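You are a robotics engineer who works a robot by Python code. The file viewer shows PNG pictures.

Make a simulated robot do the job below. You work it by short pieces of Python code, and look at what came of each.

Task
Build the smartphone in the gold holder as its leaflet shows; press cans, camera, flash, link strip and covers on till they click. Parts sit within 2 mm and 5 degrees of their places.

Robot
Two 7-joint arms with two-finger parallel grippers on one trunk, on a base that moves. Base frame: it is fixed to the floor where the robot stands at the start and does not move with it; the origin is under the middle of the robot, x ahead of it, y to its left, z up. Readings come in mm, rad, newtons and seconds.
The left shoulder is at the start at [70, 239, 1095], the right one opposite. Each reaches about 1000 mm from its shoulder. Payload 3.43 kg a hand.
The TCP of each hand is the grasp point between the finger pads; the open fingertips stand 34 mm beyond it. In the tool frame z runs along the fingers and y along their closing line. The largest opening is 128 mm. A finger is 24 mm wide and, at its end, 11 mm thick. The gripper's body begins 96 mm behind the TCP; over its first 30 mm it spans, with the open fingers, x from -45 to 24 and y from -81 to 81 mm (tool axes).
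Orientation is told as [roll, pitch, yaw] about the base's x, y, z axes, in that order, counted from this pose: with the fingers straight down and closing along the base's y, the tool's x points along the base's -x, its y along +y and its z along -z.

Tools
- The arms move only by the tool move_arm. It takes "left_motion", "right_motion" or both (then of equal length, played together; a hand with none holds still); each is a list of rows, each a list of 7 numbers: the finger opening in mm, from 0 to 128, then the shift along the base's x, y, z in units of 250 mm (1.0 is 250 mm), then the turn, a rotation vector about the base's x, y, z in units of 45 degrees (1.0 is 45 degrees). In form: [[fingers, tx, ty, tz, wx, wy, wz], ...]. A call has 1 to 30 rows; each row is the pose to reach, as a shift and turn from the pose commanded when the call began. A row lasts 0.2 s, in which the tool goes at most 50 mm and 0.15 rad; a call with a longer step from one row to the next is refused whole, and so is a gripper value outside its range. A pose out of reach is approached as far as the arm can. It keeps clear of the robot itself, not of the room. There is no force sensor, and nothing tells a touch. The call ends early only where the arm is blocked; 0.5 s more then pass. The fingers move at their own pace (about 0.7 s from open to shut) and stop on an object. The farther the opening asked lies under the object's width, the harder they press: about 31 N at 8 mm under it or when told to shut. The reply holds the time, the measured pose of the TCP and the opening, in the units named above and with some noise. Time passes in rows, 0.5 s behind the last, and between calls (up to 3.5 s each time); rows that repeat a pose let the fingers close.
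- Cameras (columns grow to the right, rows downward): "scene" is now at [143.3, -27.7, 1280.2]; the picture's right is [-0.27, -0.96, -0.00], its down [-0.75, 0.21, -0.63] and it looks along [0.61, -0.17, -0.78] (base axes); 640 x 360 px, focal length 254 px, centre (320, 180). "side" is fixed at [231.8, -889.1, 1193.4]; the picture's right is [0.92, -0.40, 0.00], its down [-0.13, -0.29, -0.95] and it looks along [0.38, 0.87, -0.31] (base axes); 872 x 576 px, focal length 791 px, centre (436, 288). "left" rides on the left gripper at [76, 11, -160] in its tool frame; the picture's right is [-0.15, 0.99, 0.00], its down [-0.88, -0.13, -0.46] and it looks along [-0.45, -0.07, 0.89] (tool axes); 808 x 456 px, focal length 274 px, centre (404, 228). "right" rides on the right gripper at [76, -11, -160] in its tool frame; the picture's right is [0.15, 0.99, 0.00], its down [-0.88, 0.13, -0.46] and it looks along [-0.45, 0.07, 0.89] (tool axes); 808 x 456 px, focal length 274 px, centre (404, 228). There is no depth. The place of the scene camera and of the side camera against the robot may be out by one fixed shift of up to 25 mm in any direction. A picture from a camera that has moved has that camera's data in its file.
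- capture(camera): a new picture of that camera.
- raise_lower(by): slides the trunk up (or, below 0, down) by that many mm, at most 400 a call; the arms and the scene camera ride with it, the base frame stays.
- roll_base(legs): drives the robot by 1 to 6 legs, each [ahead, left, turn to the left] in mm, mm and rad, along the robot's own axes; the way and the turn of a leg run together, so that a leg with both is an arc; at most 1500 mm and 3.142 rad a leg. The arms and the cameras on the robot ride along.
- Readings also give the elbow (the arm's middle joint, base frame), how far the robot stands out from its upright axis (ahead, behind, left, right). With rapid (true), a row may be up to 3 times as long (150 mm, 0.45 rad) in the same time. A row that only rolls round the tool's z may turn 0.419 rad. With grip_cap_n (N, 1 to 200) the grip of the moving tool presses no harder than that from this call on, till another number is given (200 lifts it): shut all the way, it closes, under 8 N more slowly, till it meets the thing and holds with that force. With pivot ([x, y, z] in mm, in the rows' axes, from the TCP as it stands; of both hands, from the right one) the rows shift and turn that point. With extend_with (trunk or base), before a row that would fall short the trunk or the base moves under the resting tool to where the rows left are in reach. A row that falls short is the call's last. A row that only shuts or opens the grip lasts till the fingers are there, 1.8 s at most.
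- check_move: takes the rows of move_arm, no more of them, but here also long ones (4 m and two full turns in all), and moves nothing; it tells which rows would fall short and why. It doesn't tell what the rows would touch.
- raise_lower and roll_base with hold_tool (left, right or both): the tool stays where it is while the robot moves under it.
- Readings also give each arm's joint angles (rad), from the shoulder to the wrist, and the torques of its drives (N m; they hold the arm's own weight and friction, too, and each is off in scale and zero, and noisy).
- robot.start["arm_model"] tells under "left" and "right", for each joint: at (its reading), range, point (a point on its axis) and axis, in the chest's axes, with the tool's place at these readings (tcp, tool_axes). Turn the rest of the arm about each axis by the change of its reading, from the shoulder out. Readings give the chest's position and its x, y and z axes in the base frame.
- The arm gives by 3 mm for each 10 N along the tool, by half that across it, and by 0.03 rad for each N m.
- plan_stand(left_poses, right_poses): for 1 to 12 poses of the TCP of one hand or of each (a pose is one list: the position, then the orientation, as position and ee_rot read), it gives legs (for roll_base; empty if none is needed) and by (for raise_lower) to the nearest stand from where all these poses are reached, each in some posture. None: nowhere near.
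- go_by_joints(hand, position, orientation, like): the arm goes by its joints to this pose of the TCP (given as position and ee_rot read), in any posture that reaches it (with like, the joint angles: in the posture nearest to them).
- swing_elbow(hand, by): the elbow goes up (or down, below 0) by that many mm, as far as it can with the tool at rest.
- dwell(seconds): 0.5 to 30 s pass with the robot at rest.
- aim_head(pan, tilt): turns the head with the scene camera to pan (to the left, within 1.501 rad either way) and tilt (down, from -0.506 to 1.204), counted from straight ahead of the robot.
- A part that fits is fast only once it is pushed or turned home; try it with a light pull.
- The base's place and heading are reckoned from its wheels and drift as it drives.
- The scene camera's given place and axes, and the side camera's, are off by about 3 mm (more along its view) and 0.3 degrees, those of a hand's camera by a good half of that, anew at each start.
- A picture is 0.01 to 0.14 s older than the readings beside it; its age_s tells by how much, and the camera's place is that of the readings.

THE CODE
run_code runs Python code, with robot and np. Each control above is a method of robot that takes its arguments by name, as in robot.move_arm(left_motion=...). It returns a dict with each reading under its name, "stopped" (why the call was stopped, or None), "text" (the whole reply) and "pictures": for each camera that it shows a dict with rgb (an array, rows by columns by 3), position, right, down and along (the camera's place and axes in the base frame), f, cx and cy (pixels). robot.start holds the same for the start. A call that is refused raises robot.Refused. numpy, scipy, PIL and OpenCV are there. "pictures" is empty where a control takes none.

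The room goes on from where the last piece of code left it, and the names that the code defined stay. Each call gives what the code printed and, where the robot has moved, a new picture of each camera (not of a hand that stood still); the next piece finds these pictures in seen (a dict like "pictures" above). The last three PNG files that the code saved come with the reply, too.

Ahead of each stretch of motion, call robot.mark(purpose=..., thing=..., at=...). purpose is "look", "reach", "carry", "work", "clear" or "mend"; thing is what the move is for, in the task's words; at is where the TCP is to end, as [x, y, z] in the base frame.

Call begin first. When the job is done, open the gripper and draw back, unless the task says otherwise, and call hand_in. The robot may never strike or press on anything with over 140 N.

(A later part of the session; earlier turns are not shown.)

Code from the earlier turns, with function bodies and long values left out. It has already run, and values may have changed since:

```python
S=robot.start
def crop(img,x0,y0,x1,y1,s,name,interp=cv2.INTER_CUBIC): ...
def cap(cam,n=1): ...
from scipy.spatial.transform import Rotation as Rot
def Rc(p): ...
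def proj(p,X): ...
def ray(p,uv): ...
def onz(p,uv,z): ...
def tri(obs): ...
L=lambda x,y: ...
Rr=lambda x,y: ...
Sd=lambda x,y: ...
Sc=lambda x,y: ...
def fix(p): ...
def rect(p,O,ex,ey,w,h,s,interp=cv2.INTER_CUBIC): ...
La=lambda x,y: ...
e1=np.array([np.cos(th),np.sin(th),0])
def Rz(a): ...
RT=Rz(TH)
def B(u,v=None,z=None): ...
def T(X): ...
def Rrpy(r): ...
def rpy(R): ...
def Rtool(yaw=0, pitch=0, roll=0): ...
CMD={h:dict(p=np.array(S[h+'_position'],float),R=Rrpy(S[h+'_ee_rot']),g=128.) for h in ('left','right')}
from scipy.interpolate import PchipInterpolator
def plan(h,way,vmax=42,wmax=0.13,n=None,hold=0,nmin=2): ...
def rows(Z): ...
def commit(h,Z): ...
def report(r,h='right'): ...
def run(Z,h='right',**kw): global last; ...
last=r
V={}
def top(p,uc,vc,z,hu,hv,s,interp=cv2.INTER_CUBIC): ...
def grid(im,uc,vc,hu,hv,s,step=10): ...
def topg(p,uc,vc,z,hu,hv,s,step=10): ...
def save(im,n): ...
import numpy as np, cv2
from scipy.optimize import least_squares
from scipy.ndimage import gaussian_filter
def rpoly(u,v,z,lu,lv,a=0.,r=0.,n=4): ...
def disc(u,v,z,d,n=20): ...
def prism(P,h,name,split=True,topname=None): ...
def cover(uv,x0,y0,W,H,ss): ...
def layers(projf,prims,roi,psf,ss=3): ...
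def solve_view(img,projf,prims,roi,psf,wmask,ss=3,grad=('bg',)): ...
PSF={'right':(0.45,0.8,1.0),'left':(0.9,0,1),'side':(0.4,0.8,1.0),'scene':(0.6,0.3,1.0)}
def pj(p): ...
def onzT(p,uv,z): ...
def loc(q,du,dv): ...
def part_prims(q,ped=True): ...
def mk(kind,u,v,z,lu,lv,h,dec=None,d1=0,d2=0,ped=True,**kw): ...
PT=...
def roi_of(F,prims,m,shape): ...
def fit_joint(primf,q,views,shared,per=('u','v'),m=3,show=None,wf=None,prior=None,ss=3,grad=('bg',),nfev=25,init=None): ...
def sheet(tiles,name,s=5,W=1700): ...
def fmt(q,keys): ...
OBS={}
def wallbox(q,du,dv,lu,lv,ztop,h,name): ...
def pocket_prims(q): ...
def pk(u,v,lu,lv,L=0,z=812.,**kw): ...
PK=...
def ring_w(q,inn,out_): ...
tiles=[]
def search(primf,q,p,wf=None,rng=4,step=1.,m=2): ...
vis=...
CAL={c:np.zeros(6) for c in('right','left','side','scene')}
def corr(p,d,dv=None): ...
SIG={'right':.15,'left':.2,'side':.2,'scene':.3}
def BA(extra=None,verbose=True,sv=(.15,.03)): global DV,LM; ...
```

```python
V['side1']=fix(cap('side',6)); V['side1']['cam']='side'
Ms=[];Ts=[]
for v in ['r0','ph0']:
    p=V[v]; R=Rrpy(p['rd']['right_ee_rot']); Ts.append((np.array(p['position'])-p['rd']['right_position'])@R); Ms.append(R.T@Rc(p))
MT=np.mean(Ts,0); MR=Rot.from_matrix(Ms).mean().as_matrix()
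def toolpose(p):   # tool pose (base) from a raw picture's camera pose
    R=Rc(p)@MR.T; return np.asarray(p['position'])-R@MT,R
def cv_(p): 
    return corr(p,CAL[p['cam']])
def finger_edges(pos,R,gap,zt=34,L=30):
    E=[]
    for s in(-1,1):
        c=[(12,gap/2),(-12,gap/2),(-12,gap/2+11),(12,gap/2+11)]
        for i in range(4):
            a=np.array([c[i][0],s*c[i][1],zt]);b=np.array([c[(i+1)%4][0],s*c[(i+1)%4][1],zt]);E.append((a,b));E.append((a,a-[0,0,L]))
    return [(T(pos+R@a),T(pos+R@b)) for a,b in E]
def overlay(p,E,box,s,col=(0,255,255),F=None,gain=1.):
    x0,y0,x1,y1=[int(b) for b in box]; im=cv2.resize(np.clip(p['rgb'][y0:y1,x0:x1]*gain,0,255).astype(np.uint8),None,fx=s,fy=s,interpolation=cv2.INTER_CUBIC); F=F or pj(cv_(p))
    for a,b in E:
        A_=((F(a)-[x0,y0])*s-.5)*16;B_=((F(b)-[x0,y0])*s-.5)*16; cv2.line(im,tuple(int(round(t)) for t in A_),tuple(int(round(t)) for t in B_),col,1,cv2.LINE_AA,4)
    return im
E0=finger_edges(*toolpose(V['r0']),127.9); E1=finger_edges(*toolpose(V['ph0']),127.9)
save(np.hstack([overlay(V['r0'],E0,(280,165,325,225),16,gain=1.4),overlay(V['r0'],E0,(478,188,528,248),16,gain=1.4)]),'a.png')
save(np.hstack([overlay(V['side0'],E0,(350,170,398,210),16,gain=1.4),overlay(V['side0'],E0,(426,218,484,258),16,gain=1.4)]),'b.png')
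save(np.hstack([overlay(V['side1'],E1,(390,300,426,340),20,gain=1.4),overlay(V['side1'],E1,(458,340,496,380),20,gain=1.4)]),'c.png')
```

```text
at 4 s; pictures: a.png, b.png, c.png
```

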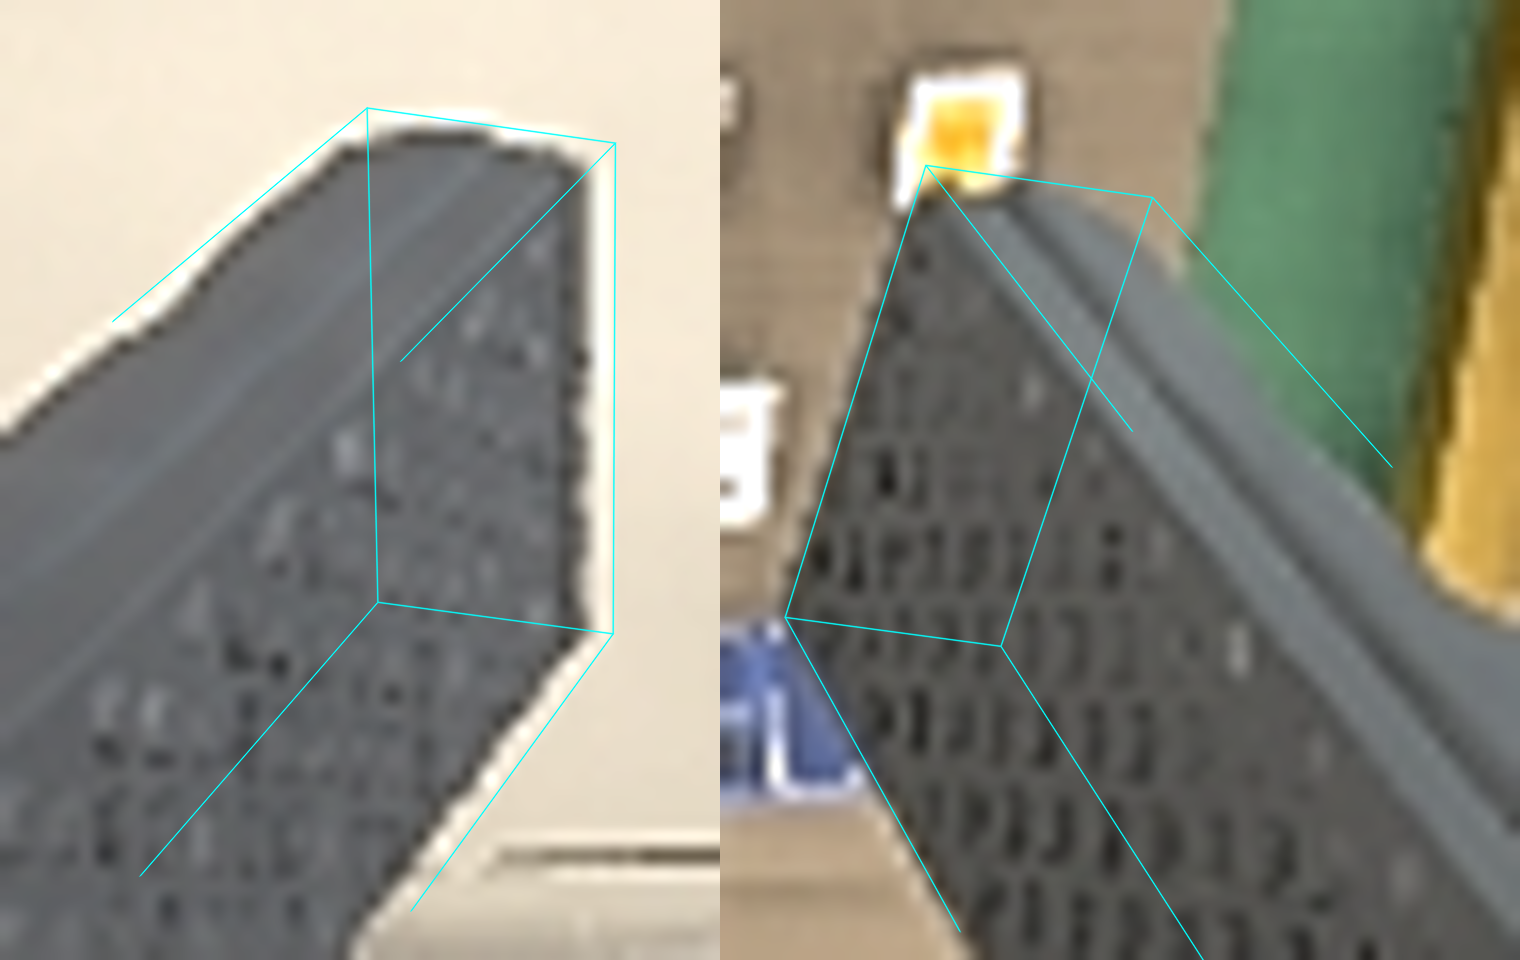

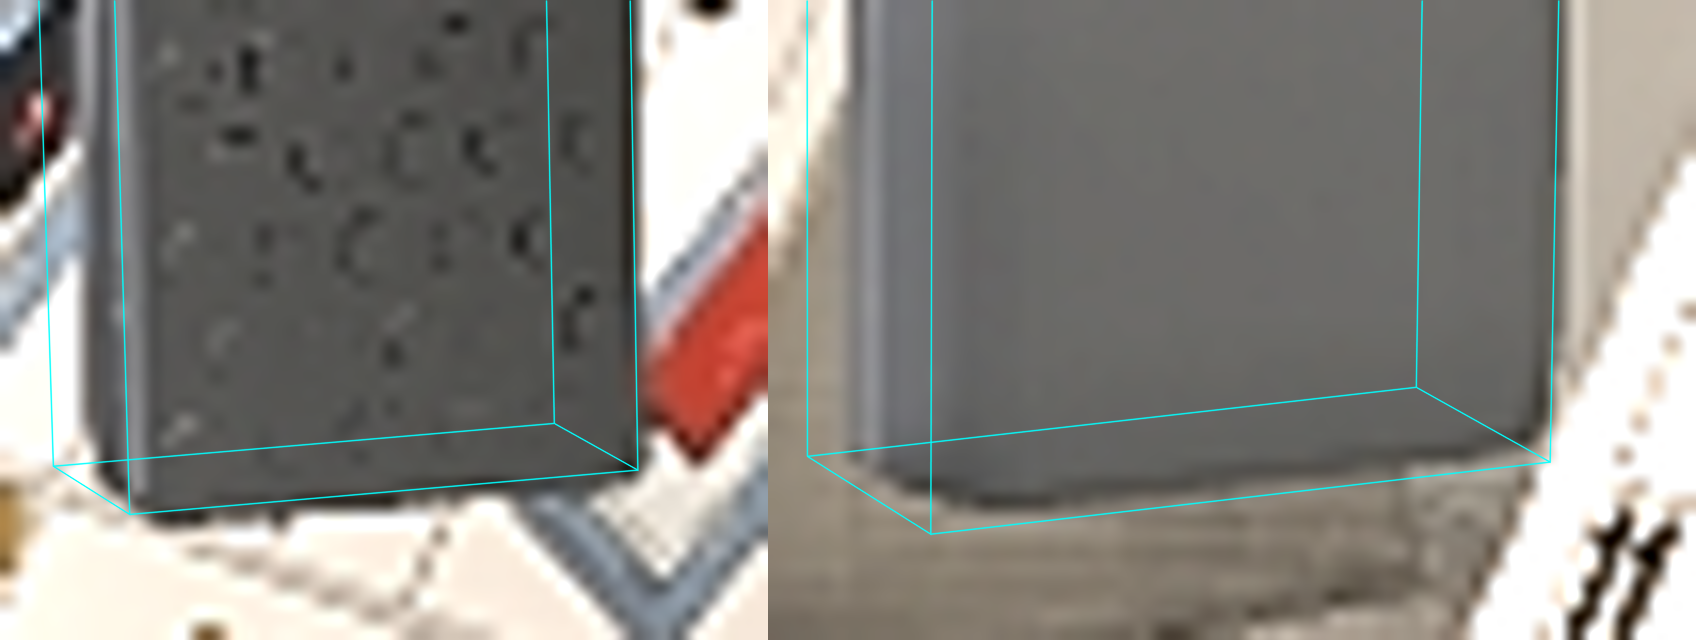

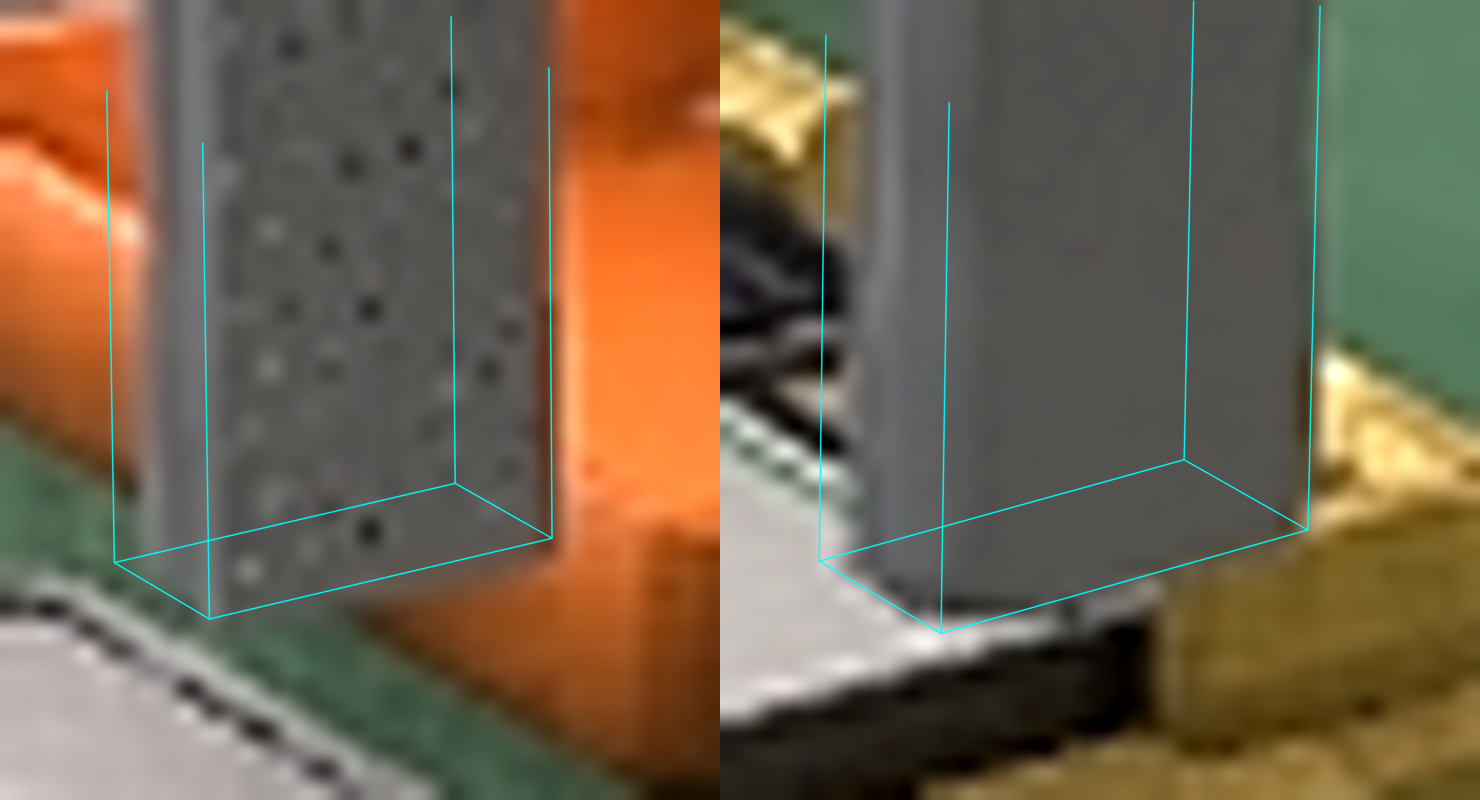

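```python
from scipy.ndimage import map_coordinates
def edge_meas(p,F,a,b,rng=3.,n=14):
    """median sub-pixel edge position near the projected segment; returns mid pixel, normal, scatter"""
    A_,B_=F(a),F(b); d=(B_-A_)/np.linalg.norm(B_-A_); nr=np.array([-d[1],d[0]]); ts=np.arange(-rng,rng+.01,.1); off=[]
    img=p['rgb'].astype(float)
    for t in np.linspace(0,1,n):
        c=A_+(B_-A_)*t; P=c+ts[:,None]*nr-.5
        pr=np.stack([map_coordinates(img[max(int(c[1])-12,0):int(c[1])+12,int(c[0])-12:int(c[0])+12,k],[P[:,1]-max(int(c[1])-12,0),P[:,0]-(int(c[0])-12)],order=3,mode='nearest') for k in range(3)],1)
        g=np.linalg.norm(gaussian_filter(np.gradient(pr,axis=0),(3,0)),axis=1); i=g.argmax()
        if 2<i<len(ts)-3: off.append(ts[i])
    off=np.array(off); med=np.median(off); good=off[np.abs(off-med)<.6]
    return (A_+B_)/2+good.mean()*nr,nr,good.std(),len(good),good.mean()
FE=[]
def fe_def(kind,s,gap,w=11.5):
    y=s*gap/2
    return {'tip':([-8,y,34],[8,y,34]),'far':([-w,y,30],[-w,y,-5]),'near':([w,y,30],[w,y,0]),'ntip':([12,y+s*2,34],[12,y+s*5,34])}[kind]
for v,tv,lst in [('r0','r0',[('tip',-1),('tip',1),('far',-1),('far',1),('ntip',-1)]),('ph0','ph0',[('tip',-1),('tip',1),('far',-1),('far',1),('ntip',-1),('ntip',1)]),('side0','r0',[('tip',1),('far',1),('near',-1)]),('side1','ph0',[('tip',1),('far',1),('near',-1)])]:
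    pos,R=toolpose(V[tv]); F=pj(cv_(V[v]))
    for kind,s in lst:
        a,b=fe_def(kind,s,127.9); m=edge_meas(V[v],F,T(pos+R@np.array(a)),T(pos+R@np.array(b)))
        print(v,kind,s,'off %.2f sd %.2f n %d'%(m[4],m[2],m[3]),m[1].round(2)); FE.append((v,tv,kind,s,127.9,m[0],m[1]))
def fe_res(C,D,X,w=11.4):
    r=[]
    for v,tv,kind,s,gap,px,nr in FE:
        pos,R=toolpose(V[tv]); F=pj(corr(V[v],C[V[v]['cam']])); a,b=fe_def(kind,s,gap,w); A_,B_=F(T(pos+R@np.array(a))),F(T(pos+R@np.array(b)))
        d=(B_-A_)/np.linalg.norm(B_-A_); r.append(((px-A_)@np.array([-d[1],d[0]]))/(.3 if kind=='tip' else .4))
    return np.array(r)
for w in (11.,11.4,11.8):
    BA(lambda C,D,X:fe_res(C,D,X,w),verbose=False); e=fe_res(CAL,None,None,w); print(w,(e*.35).round(2),(e**2).sum(),LM['p_motor'],LM['motor'])
```

```text
r0 tip -1 off -1.63 sd 0.13 n 14 [1. 0.]
r0 tip 1 off -0.45 sd 0.18 n 13 [0.95 0.3 ]
r0 far -1 off 1.13 sd 0.16 n 12 [-0.81 -0.59]
r0 far 1 off 0.73 sd 0.12 n 12 [-0.87  0.49]
r0 ntip -1 off -0.94 sd 0.18 n 14 [ 0.14 -0.99]
ph0 tip -1 off -1.85 sd 0.40 n 14 [1. 0.]
ph0 tip 1 off -0.49 sd 0.24 n 14 [0.95 0.3 ]
ph0 far -1 off 1.10 sd 0.14 n 9 [-0.81 -0.59]
ph0 far 1 off 0.71 sd 0.21 n 7 [-0.87  0.49]
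ph0 ntip -1 off -0.87 sd 0.12 n 12 [ 0.14 -0.99]
ph0 ntip 1 off 0.16 sd 0.07 n 9 [-0.14  0.99]
side0 tip 1 off -1.12 sd 0.17 n 14 [-0.09 -1.  ]
side0 far 1 off 1.31 sd 0.13 n 14 [ 1.   -0.02]
side0 near -1 off 1.62 sd 0.07 n 6 [ 1. -0.]
side1 tip 1 off -1.25 sd 0.17 n 8 [-0.23 -0.97]
side1 far 1 off 0.76 sd 0.07 n 14 [ 1.   -0.01]
side1 near -1 off 0.40 sd 0.10 n 2 [1.   0.01]
right [ 0.94 -0.75  0.62 -0.08  0.06  0.12] +- [0.24 0.37 0.35 0.09 0.06 0.08]
left [ 0.38 -0.02  0.16 -0.09 -0.12 -0.01] +- [0.97 1.16 0.82 0.14 0.12 0.08]
side [ 0.45 -5.1  -1.28 -0.13 -0.1   0.06] +- [0.6  0.96 1.08 0.09 0.05 0.11]
l0 n 23 rms px 0.11 [ 0. -0.  0. -0. -0. -0.] []
ph0 n 16 rms px 0.03 [ 0.03  0.04 -0.14 -0.    0.01 -0.01] []
r0 n 16 rms px 0.07 [ 0.    0.02  0.01 -0.01 -0.    0.  ] []
side0 n 19 rms px 0.11 [0. 0. 0. 0. 0. 0.] []
11.0 [-0.37  0.51 -0.04 -0.05 -0.22 -0.63  0.46 -0.07 -0.06 -0.16 -0.41 -0.2
  0.87 -0.41 -0.85  0.39 -0.66] 28.85142560153612 [ 439.79895596 -214.54738173  814.40843046] [ 396.49806343 -429.5318322   814.85665874]
right [ 0.91 -0.45  0.85 -0.02  0.07  0.17] +- [0.24 0.36 0.34 0.09 0.06 0.08]
left [ 0.49  0.08  0.27 -0.1  -0.13  0.03] +- [0.98 1.16 0.83 0.14 0.12 0.08]
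side [-0.17 -5.1  -1.27 -0.13 -0.05  0.09] +- [0.51 0.98 1.06 0.09 0.04 0.1 ]
l0 n 23 rms px 0.11 [ 0.  0.  0. -0. -0.  0.] []
ph0 n 16 rms px 0.03 [ 0.02  0.04 -0.16 -0.    0.01 -0.01] []
r0 n 16 rms px 0.07 [ 0.02  0.02  0.01 -0.01  0.    0.  ] []
side0 n 19 rms px 0.11 [0. 0. 0. 0. 0. 0.] []
11.4 [-0.24  0.49  0.11 -0.18 -0.31 -0.5   0.44  0.08 -0.19 -0.25 -0.18 -0.23
  0.3  -0.18 -0.93  0.28 -0.33] 18.38940019671583 [ 439.96155705 -214.42813477  814.30276049] [ 396.46600021 -429.38956621  814.74209991]
right [ 0.87 -0.14  1.04  0.04  0.07  0.24] +- [0.25 0.36 0.34 0.09 0.06 0.08]
left [ 0.6   0.2   0.41 -0.09 -0.15  0.09] +- [0.99 1.16 0.83 0.14 0.12 0.08]
side [-0.77 -5.07 -1.04 -0.13 -0.    0.16] +- [0.5  1.   1.06 0.09 0.04 0.1 ]
l0 n 23 rms px 0.11 [ 0.  0.  0. -0. -0.  0.] []
ph0 n 16 rms px 0.03 [ 0.02  0.03 -0.18  0.    0.   -0.  ] []
r0 n 16 rms px 0.08 [ 0.05  0.02  0.01 -0.01  0.01  0.  ] []
side0 n 19 rms px 0.11 [0. 0. 0. 0. 0. 0.] []
11.8 [-0.13  0.49  0.31 -0.32 -0.34 -0.39  0.45  0.28 -0.33 -0.28  0.03 -0.25
 -0.16  0.14 -0.96  0.17 -0.04] 18.339250838371974 [ 440.08167717 -214.29156359  814.29433221] [ 396.34777233 -429.19807249  814.70760838]
at 4 s; pictures: none, as the robot has not moved
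```

```python
def fe_res(C,D,X,w=11.6,rec=.35):
    r=[]
    for v,tv,kind,s,gap,px,nr in FE:
        pos,R=toolpose(V[tv]); F=pj(corr(V[v],C[V[v]['cam']])); a,b=fe_def(kind,s,gap+2*rec,w); A_,B_=F(T(pos+R@np.array(a))),F(T(pos+R@np.array(b)))
        d=(B_-A_)/np.linalg.norm(B_-A_); r.append(((px-A_)@np.array([-d[1],d[0]]))/(.3 if kind=='tip' else .4))
    return np.array(r)
BA(fe_res); print((fe_res(CAL,None,None)*.35).round(2))
def elev(p,v,u0,u1,z0,z1,s):
    im=rect(p,B(u0,v,z1),e1,np.array([0,0,-1.]),u1-u0,z1-z0,s,cv2.INTER_LANCZOS4).copy()
    for z in range(int(z0),int(z1)+1,2):
        y=int((z1-z)*s); 
        for x in range(0,im.shape[1],150): cv2.line(im,(x,y),(x+8,y),(0,255,255),1)
        cv2.putText(im,str(z),(10,y+4),0,.35,(0,255,255),1)
    for u in range(int(np.ceil(u0/10)*10),int(u1),10):
        x=int((u-u0)*s); cv2.line(im,(x,0),(x,8),(0,255,255),1); cv2.putText(im,str(u),(x-12,20),0,.4,(0,255,255),1)
    return im
sd0=cv_(V['side0']); ph=cv_(V['ph0'])
save(np.vstack([elev(sd0,-278.5,405,600,796,832,9),elev(sd0,-283.5,405,600,796,832,9),elev(sd0,-289.8,405,600,796,832,9)]),'a.png')
save(np.vstack([topg(ph,572,-240,818.5,22,52,15,5),topg(ph,435,-240,818.5,25,52,15,5)]),'b.png')
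save(np.vstack([topg(ph,572,-240,824,22,52,15,5),topg(ph,435,-240,824,25,52,15,5)]),'c.png')
```

```text
right [ 0.87 -0.39  0.15 -0.03  0.07  0.18] +- [0.24 0.35 0.29 0.09 0.05 0.08]
left [ 0.47  0.16 -0.14 -0.1  -0.15  0.03] +- [0.98 1.16 0.81 0.14 0.12 0.08]
side [-0.08 -4.74 -0.88 -0.08 -0.07  0.09] +- [0.49 0.85 1.03 0.07 0.04 0.1 ]
l0 n 23 rms px 0.11 [ 0.  0. -0. -0. -0.  0.] []
ph0 n 16 rms px 0.03 [ 0.01  0.05 -0.1  -0.    0.01 -0.01] []
r0 n 16 rms px 0.07 [ 0.01  0.01  0.01 -0.01 -0.    0.  ] []
side0 n 19 rms px 0.11 [0. 0. 0. 0. 0. 0.] []
flash [ 396.1  -458.39  815.86] [0.36 0.32 0.46]
motor [ 396.32 -429.46  815.3 ] [0.36 0.36 0.49]
sensor [ 396.32 -399.19  815.32] [0.32 0.32 0.44]
fcam [ 396.49 -335.02  815.25] [0.29 0.34 0.44]
cam [ 428.56 -444.16  816.83] [0.36 0.3  0.46]
sd [ 428.79 -412.21  811.7 ] [0.34 0.31 0.45]
sim1 [ 428.77 -380.97  811.84] [0.32 0.31 0.44]
sim2 [ 428.82 -349.01  811.74] [0.28 0.26 0.41]
mic [ 464.27 -467.7   815.52] [0.36 0.28 0.43]
usb [ 464.38 -440.1   815.5 ] [0.34 0.27 0.42]
spk [ 464.5  -409.21  815.42] [0.31 0.26 0.41]
can1 [ 464.62 -374.36  812.77] [0.29 0.25 0.41]
can2 [ 464.92 -334.45  812.66] [0.27 0.25 0.43]
p_motor [ 439.8  -214.51  814.96] [0.24 0.28 0.48]
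p_sub [ 439.66 -248.48  814.93] [0.25 0.26 0.48]
p_bat [ 484.83 -229.67  814.99] [0.26 0.25 0.49]
p_main [ 539.29 -239.9   814.95] [0.33 0.25 0.49]
p_fcam [ 568.58 -219.98  814.95] [0.38 0.27 0.49]
p_ear [ 568.74 -239.97  814.93] [0.36 0.26 0.48]
p_sensor [ 568.67 -259.95  814.95] [0.38 0.25 0.49]
m_sim2 [ 505.94 -111.18  811.68] [0.34 0.46 0.69]
m_sim1 [ 506.02 -133.04  811.53] [0.33 0.41 0.66]
m_sd [ 505.84 -154.93  811.42] [0.31 0.36 0.63]
[-0.09  0.26  0.09 -0.12 -0.3  -0.35  0.21  0.06 -0.13 -0.24 -0.17 -0.13
  0.19 -0.12 -0.53  0.21 -0.47]
at 4 s; pictures: a.png, b.png, c.png
```

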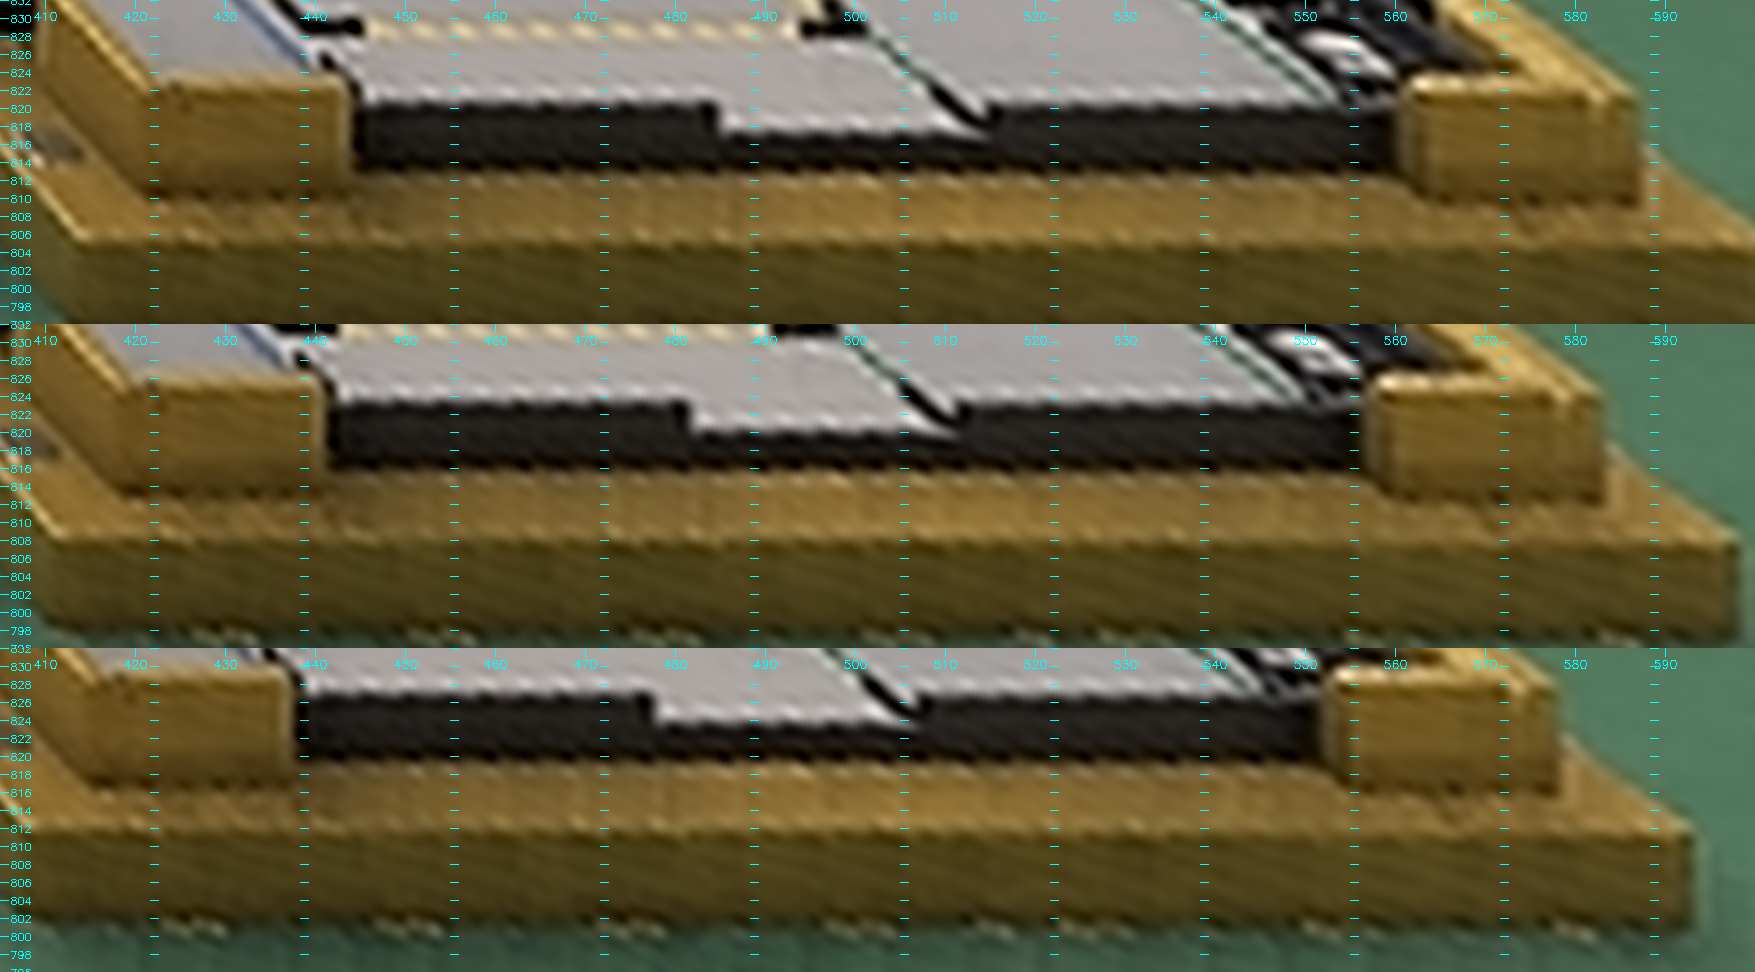

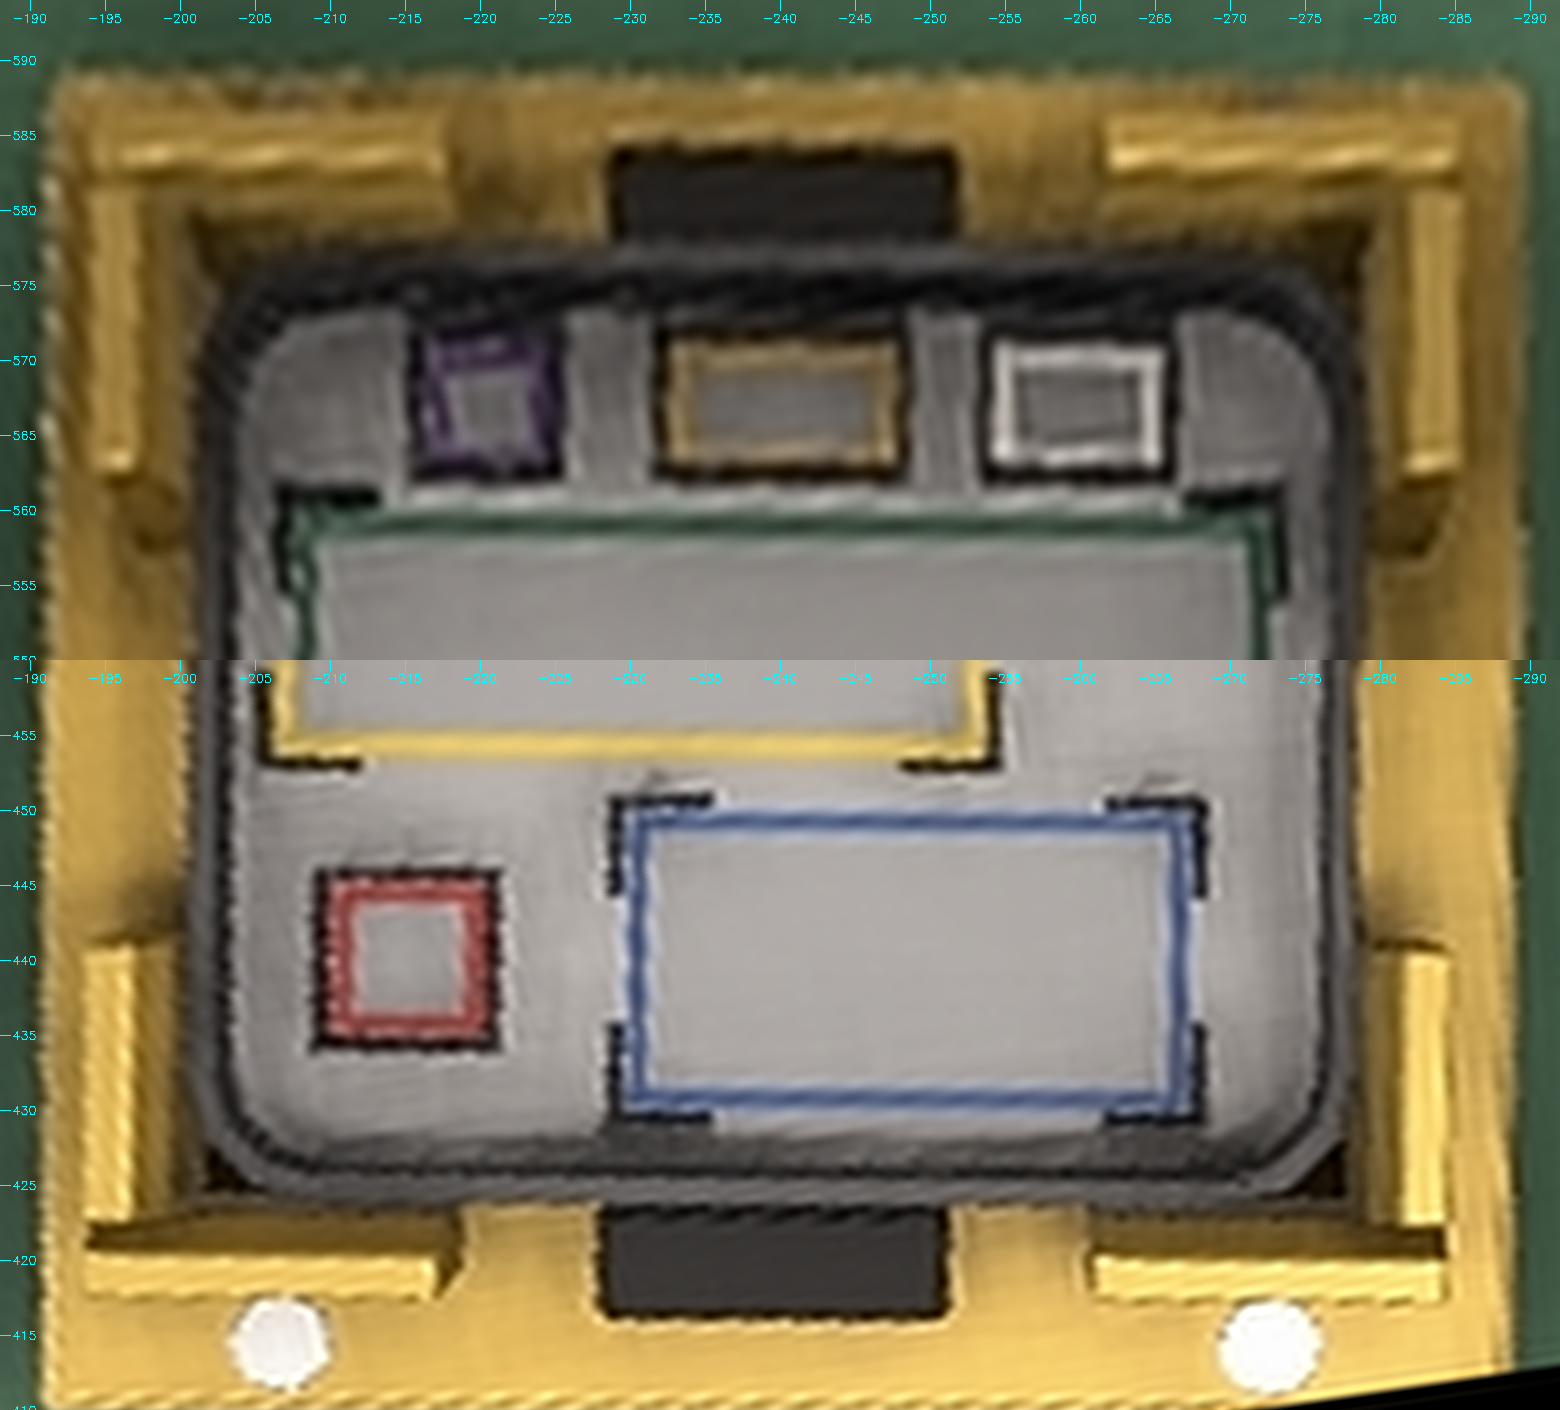

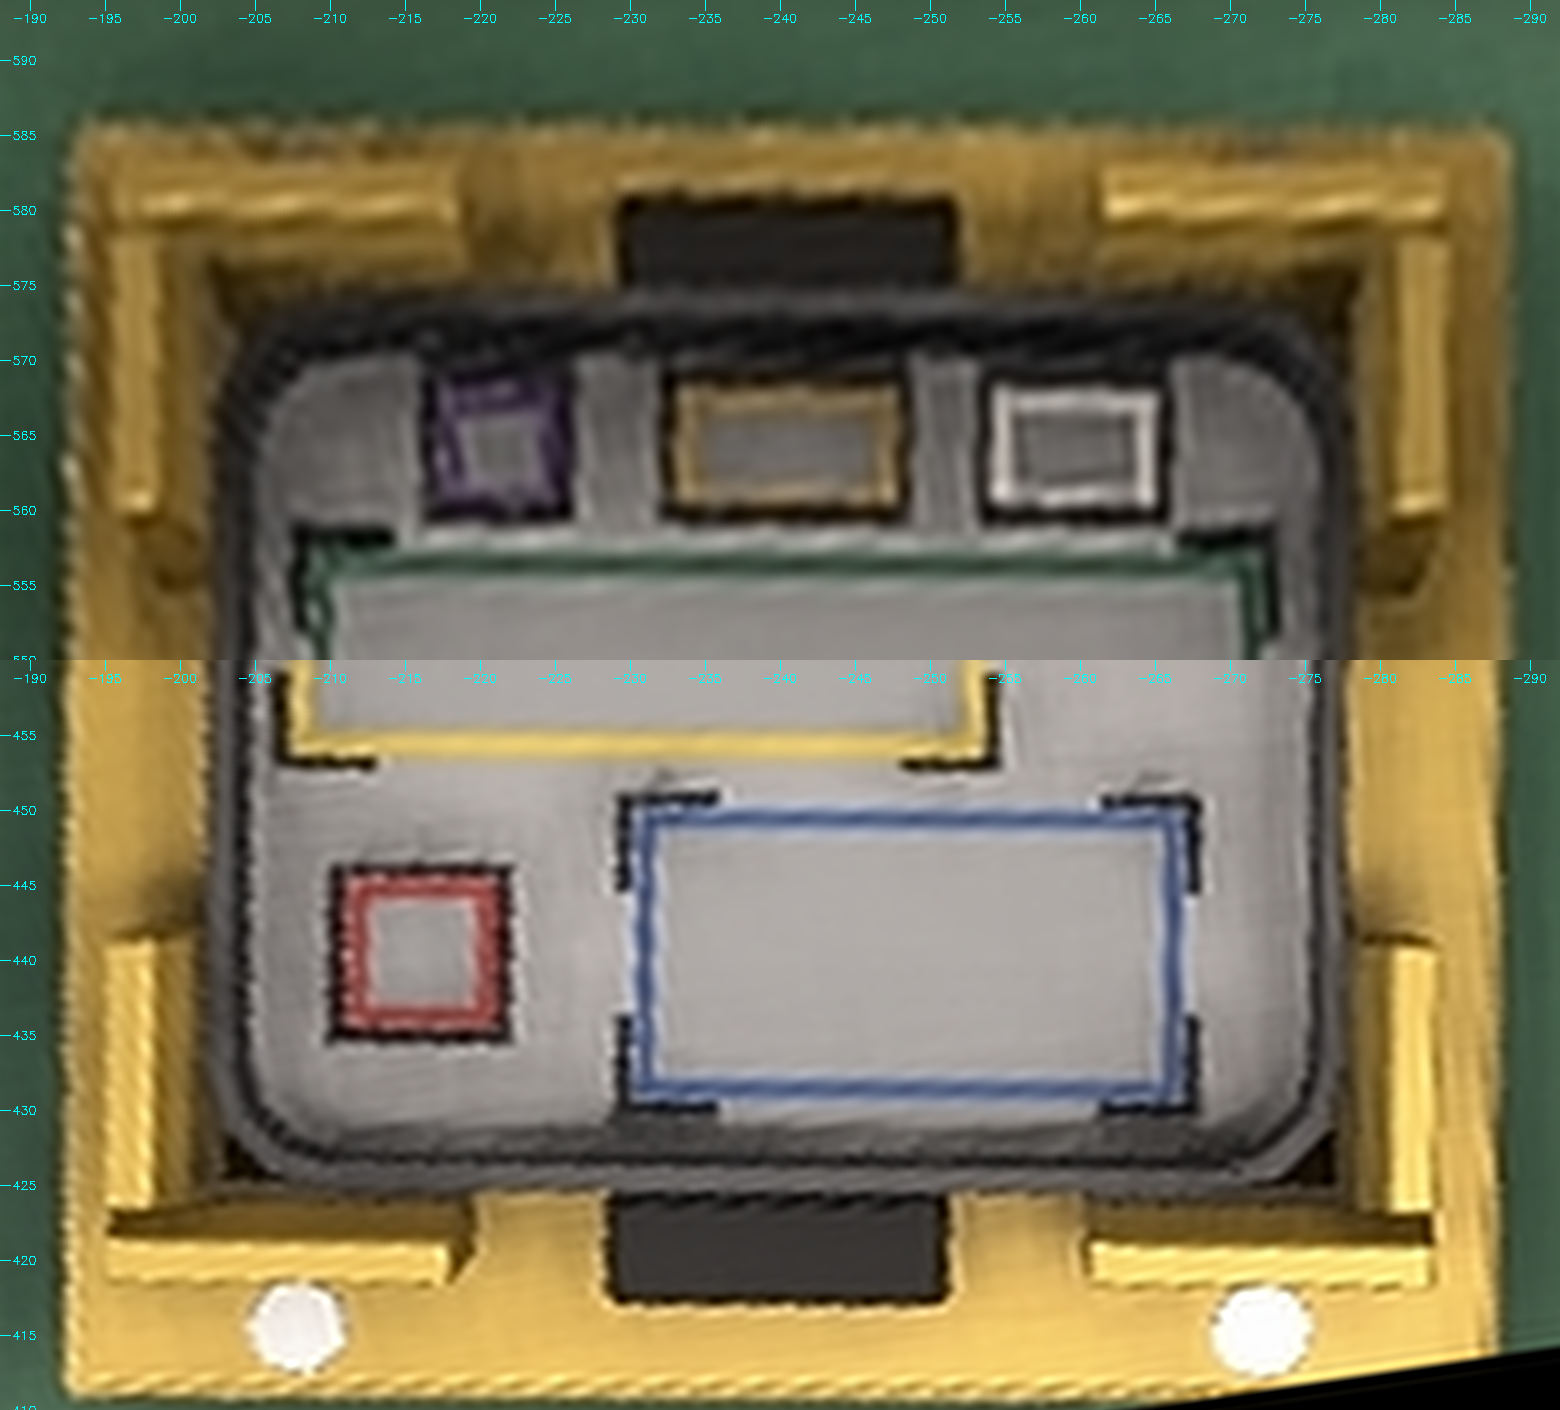

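```python
def sync():
    for k in LM:
        D=PT if k in PT else PK if k in PK else None
        if D is not None and k not in MOVED: D[k].update(u=LM[k][0],v=LM[k][1],z=LM[k][2])
MOVED=set(); sync()
for k in PK:
    if k[0]=='p':
        for s in('lu','lv'): PK[k][s]*=220.2/223.1
def plan(h,way,vmax=42,wmax=0.13,n=None,hold=0,nmin=2,gaps=()):
    """way: list of (pos_base,R or None); gaps: list of (row index, opening) steps"""
    c=CMD[h]; P=[c['p']];Wv=[np.zeros(3)]
    for w in way:
        p,R=w[:2]; P.append(np.asarray(p,float)); Wv.append(Wv[-1] if R is None else Rot.from_matrix(R@c['R'].T).as_rotvec())
    Y=np.c_[np.array(P)-c['p'],Wv]
    d=np.maximum(np.maximum(np.linalg.norm(np.diff(Y[:,:3],axis=0),axis=1)/vmax,np.linalg.norm(np.diff(Y[:,3:],axis=0),axis=1)/wmax),1e-3)
    d=np.where(d<1,np.sqrt(d),d) if len(d)>1 else d
    s=np.r_[0,np.cumsum(d)]; f=PchipInterpolator(s,Y)
    N=n or max(nmin,int(np.ceil(s[-1]*1.3))+1)
    while True:
        t=np.arange(1,N+1)/N; a=.3
        e=np.where(t<a,t*t/(2*a),np.where(t>1-a,1-a-(1-t)**2/(2*a),t-a/2))/(1-a)
        Z=f(e*s[-1]); Z[-1]=Y[-1]; D=np.diff(np.r_[Y[:1],Z],axis=0)
        if np.linalg.norm(D[:,:3],axis=1).max()<49 and np.linalg.norm(D[:,3:],axis=1).max()<0.147: break
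        N+=1
    Z=np.r_[Z,np.repeat(Z[-1:],hold,0)]; G=np.full(len(Z),float(c['g']))
    for i,g in gaps: G[i:]=g
    return np.c_[G,Z]
def tool_now(p):  # true tool pose in table frame from a raw right picture
    pos,R=toolpose(p); return T(pos),RT.T@R
def tcp_for(point,Rb,off):  # table point that is to sit at tool offset off
    return B(np.asarray(point,float))-Rb@np.asarray(off,float)
ERR=np.zeros(3)   # measured minus commanded (base)
def snap(name,n=5,cam='right'):
    global ERR,RERR
    p=cap(cam,n)
    if cam=='side': p=fix(p)
    p['cam']=cam; p['rd']=last; p['gap']=last['right_finger_gap']; V[name]=p
    if cam=='right':
        pos,R=toolpose(p); ERR=pos-CMD['right']['p']; RERR=Rot.from_matrix(R@CMD['right']['R'].T).as_rotvec(); p['cmd']={k:np.copy(v) for k,v in CMD['right'].items()}
        print(name,'tool',T(pos).round(2),'tip z %.2f'%(pos+R[:,2]*34)[2],'ERR',T(ERR).round(2),'rot',np.degrees(T(RERR)).round(2),'reading-pic',T(np.array(last['right_position'])-pos).round(2))
    return p
pos,R=toolpose(V['ph0']); ERR=pos-CMD['right']['p']; RERR=Rot.from_matrix(R@CMD['right']['R'].T).as_rotvec(); print(ERR,RERR)
def Rcmd(R): return Rot.from_rotvec(-RERR).as_matrix()@R
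Rm=Rtool(-30); q=PT['motor']
goal=tcp_for([q['u'],q['v'],q['z']+10],Rm,[8,0,34])
Z=plan('right',[(B(470,-345,880),Rtool(-14)),(goal-ERR+[0,0,12],Rcmd(Rm)),(goal-ERR,Rcmd(Rm))],gaps=[(0,14.5)],hold=1)
print(len(Z)); robot.mark(purpose='reach',thing='vibration motor (red disc)',at=(goal-[0,0,11.6]).round(1).tolist())
run(Z); p=snap('mo_h')
save(topg(cv_(p),420,-420,815,50,70,11),'a.png')
```

```text
[-1.06662437 -0.24329445  1.4199623 ] [0.00035667 0.00169319 0.00107845]
11
t 7.0 stop None | T [ 402.3  -433.83  858.7 ] err [-2.04 -0.42  0.82] rot err [ 0.01 -0.29  0.22] gap 13.9 base [0.6, 1.5, -0.003] chest [3.5, -0.4, 1094.3]
mo_h tool [ 402.41 -433.83  858.24] tip z 824.24 ERR [-1.93 -0.43  0.36] rot [ 0.08 -0.25  0.15] reading-pic [-0.11  0.    0.46]
at 7 s; pictures: scene, right, side, a.png
```

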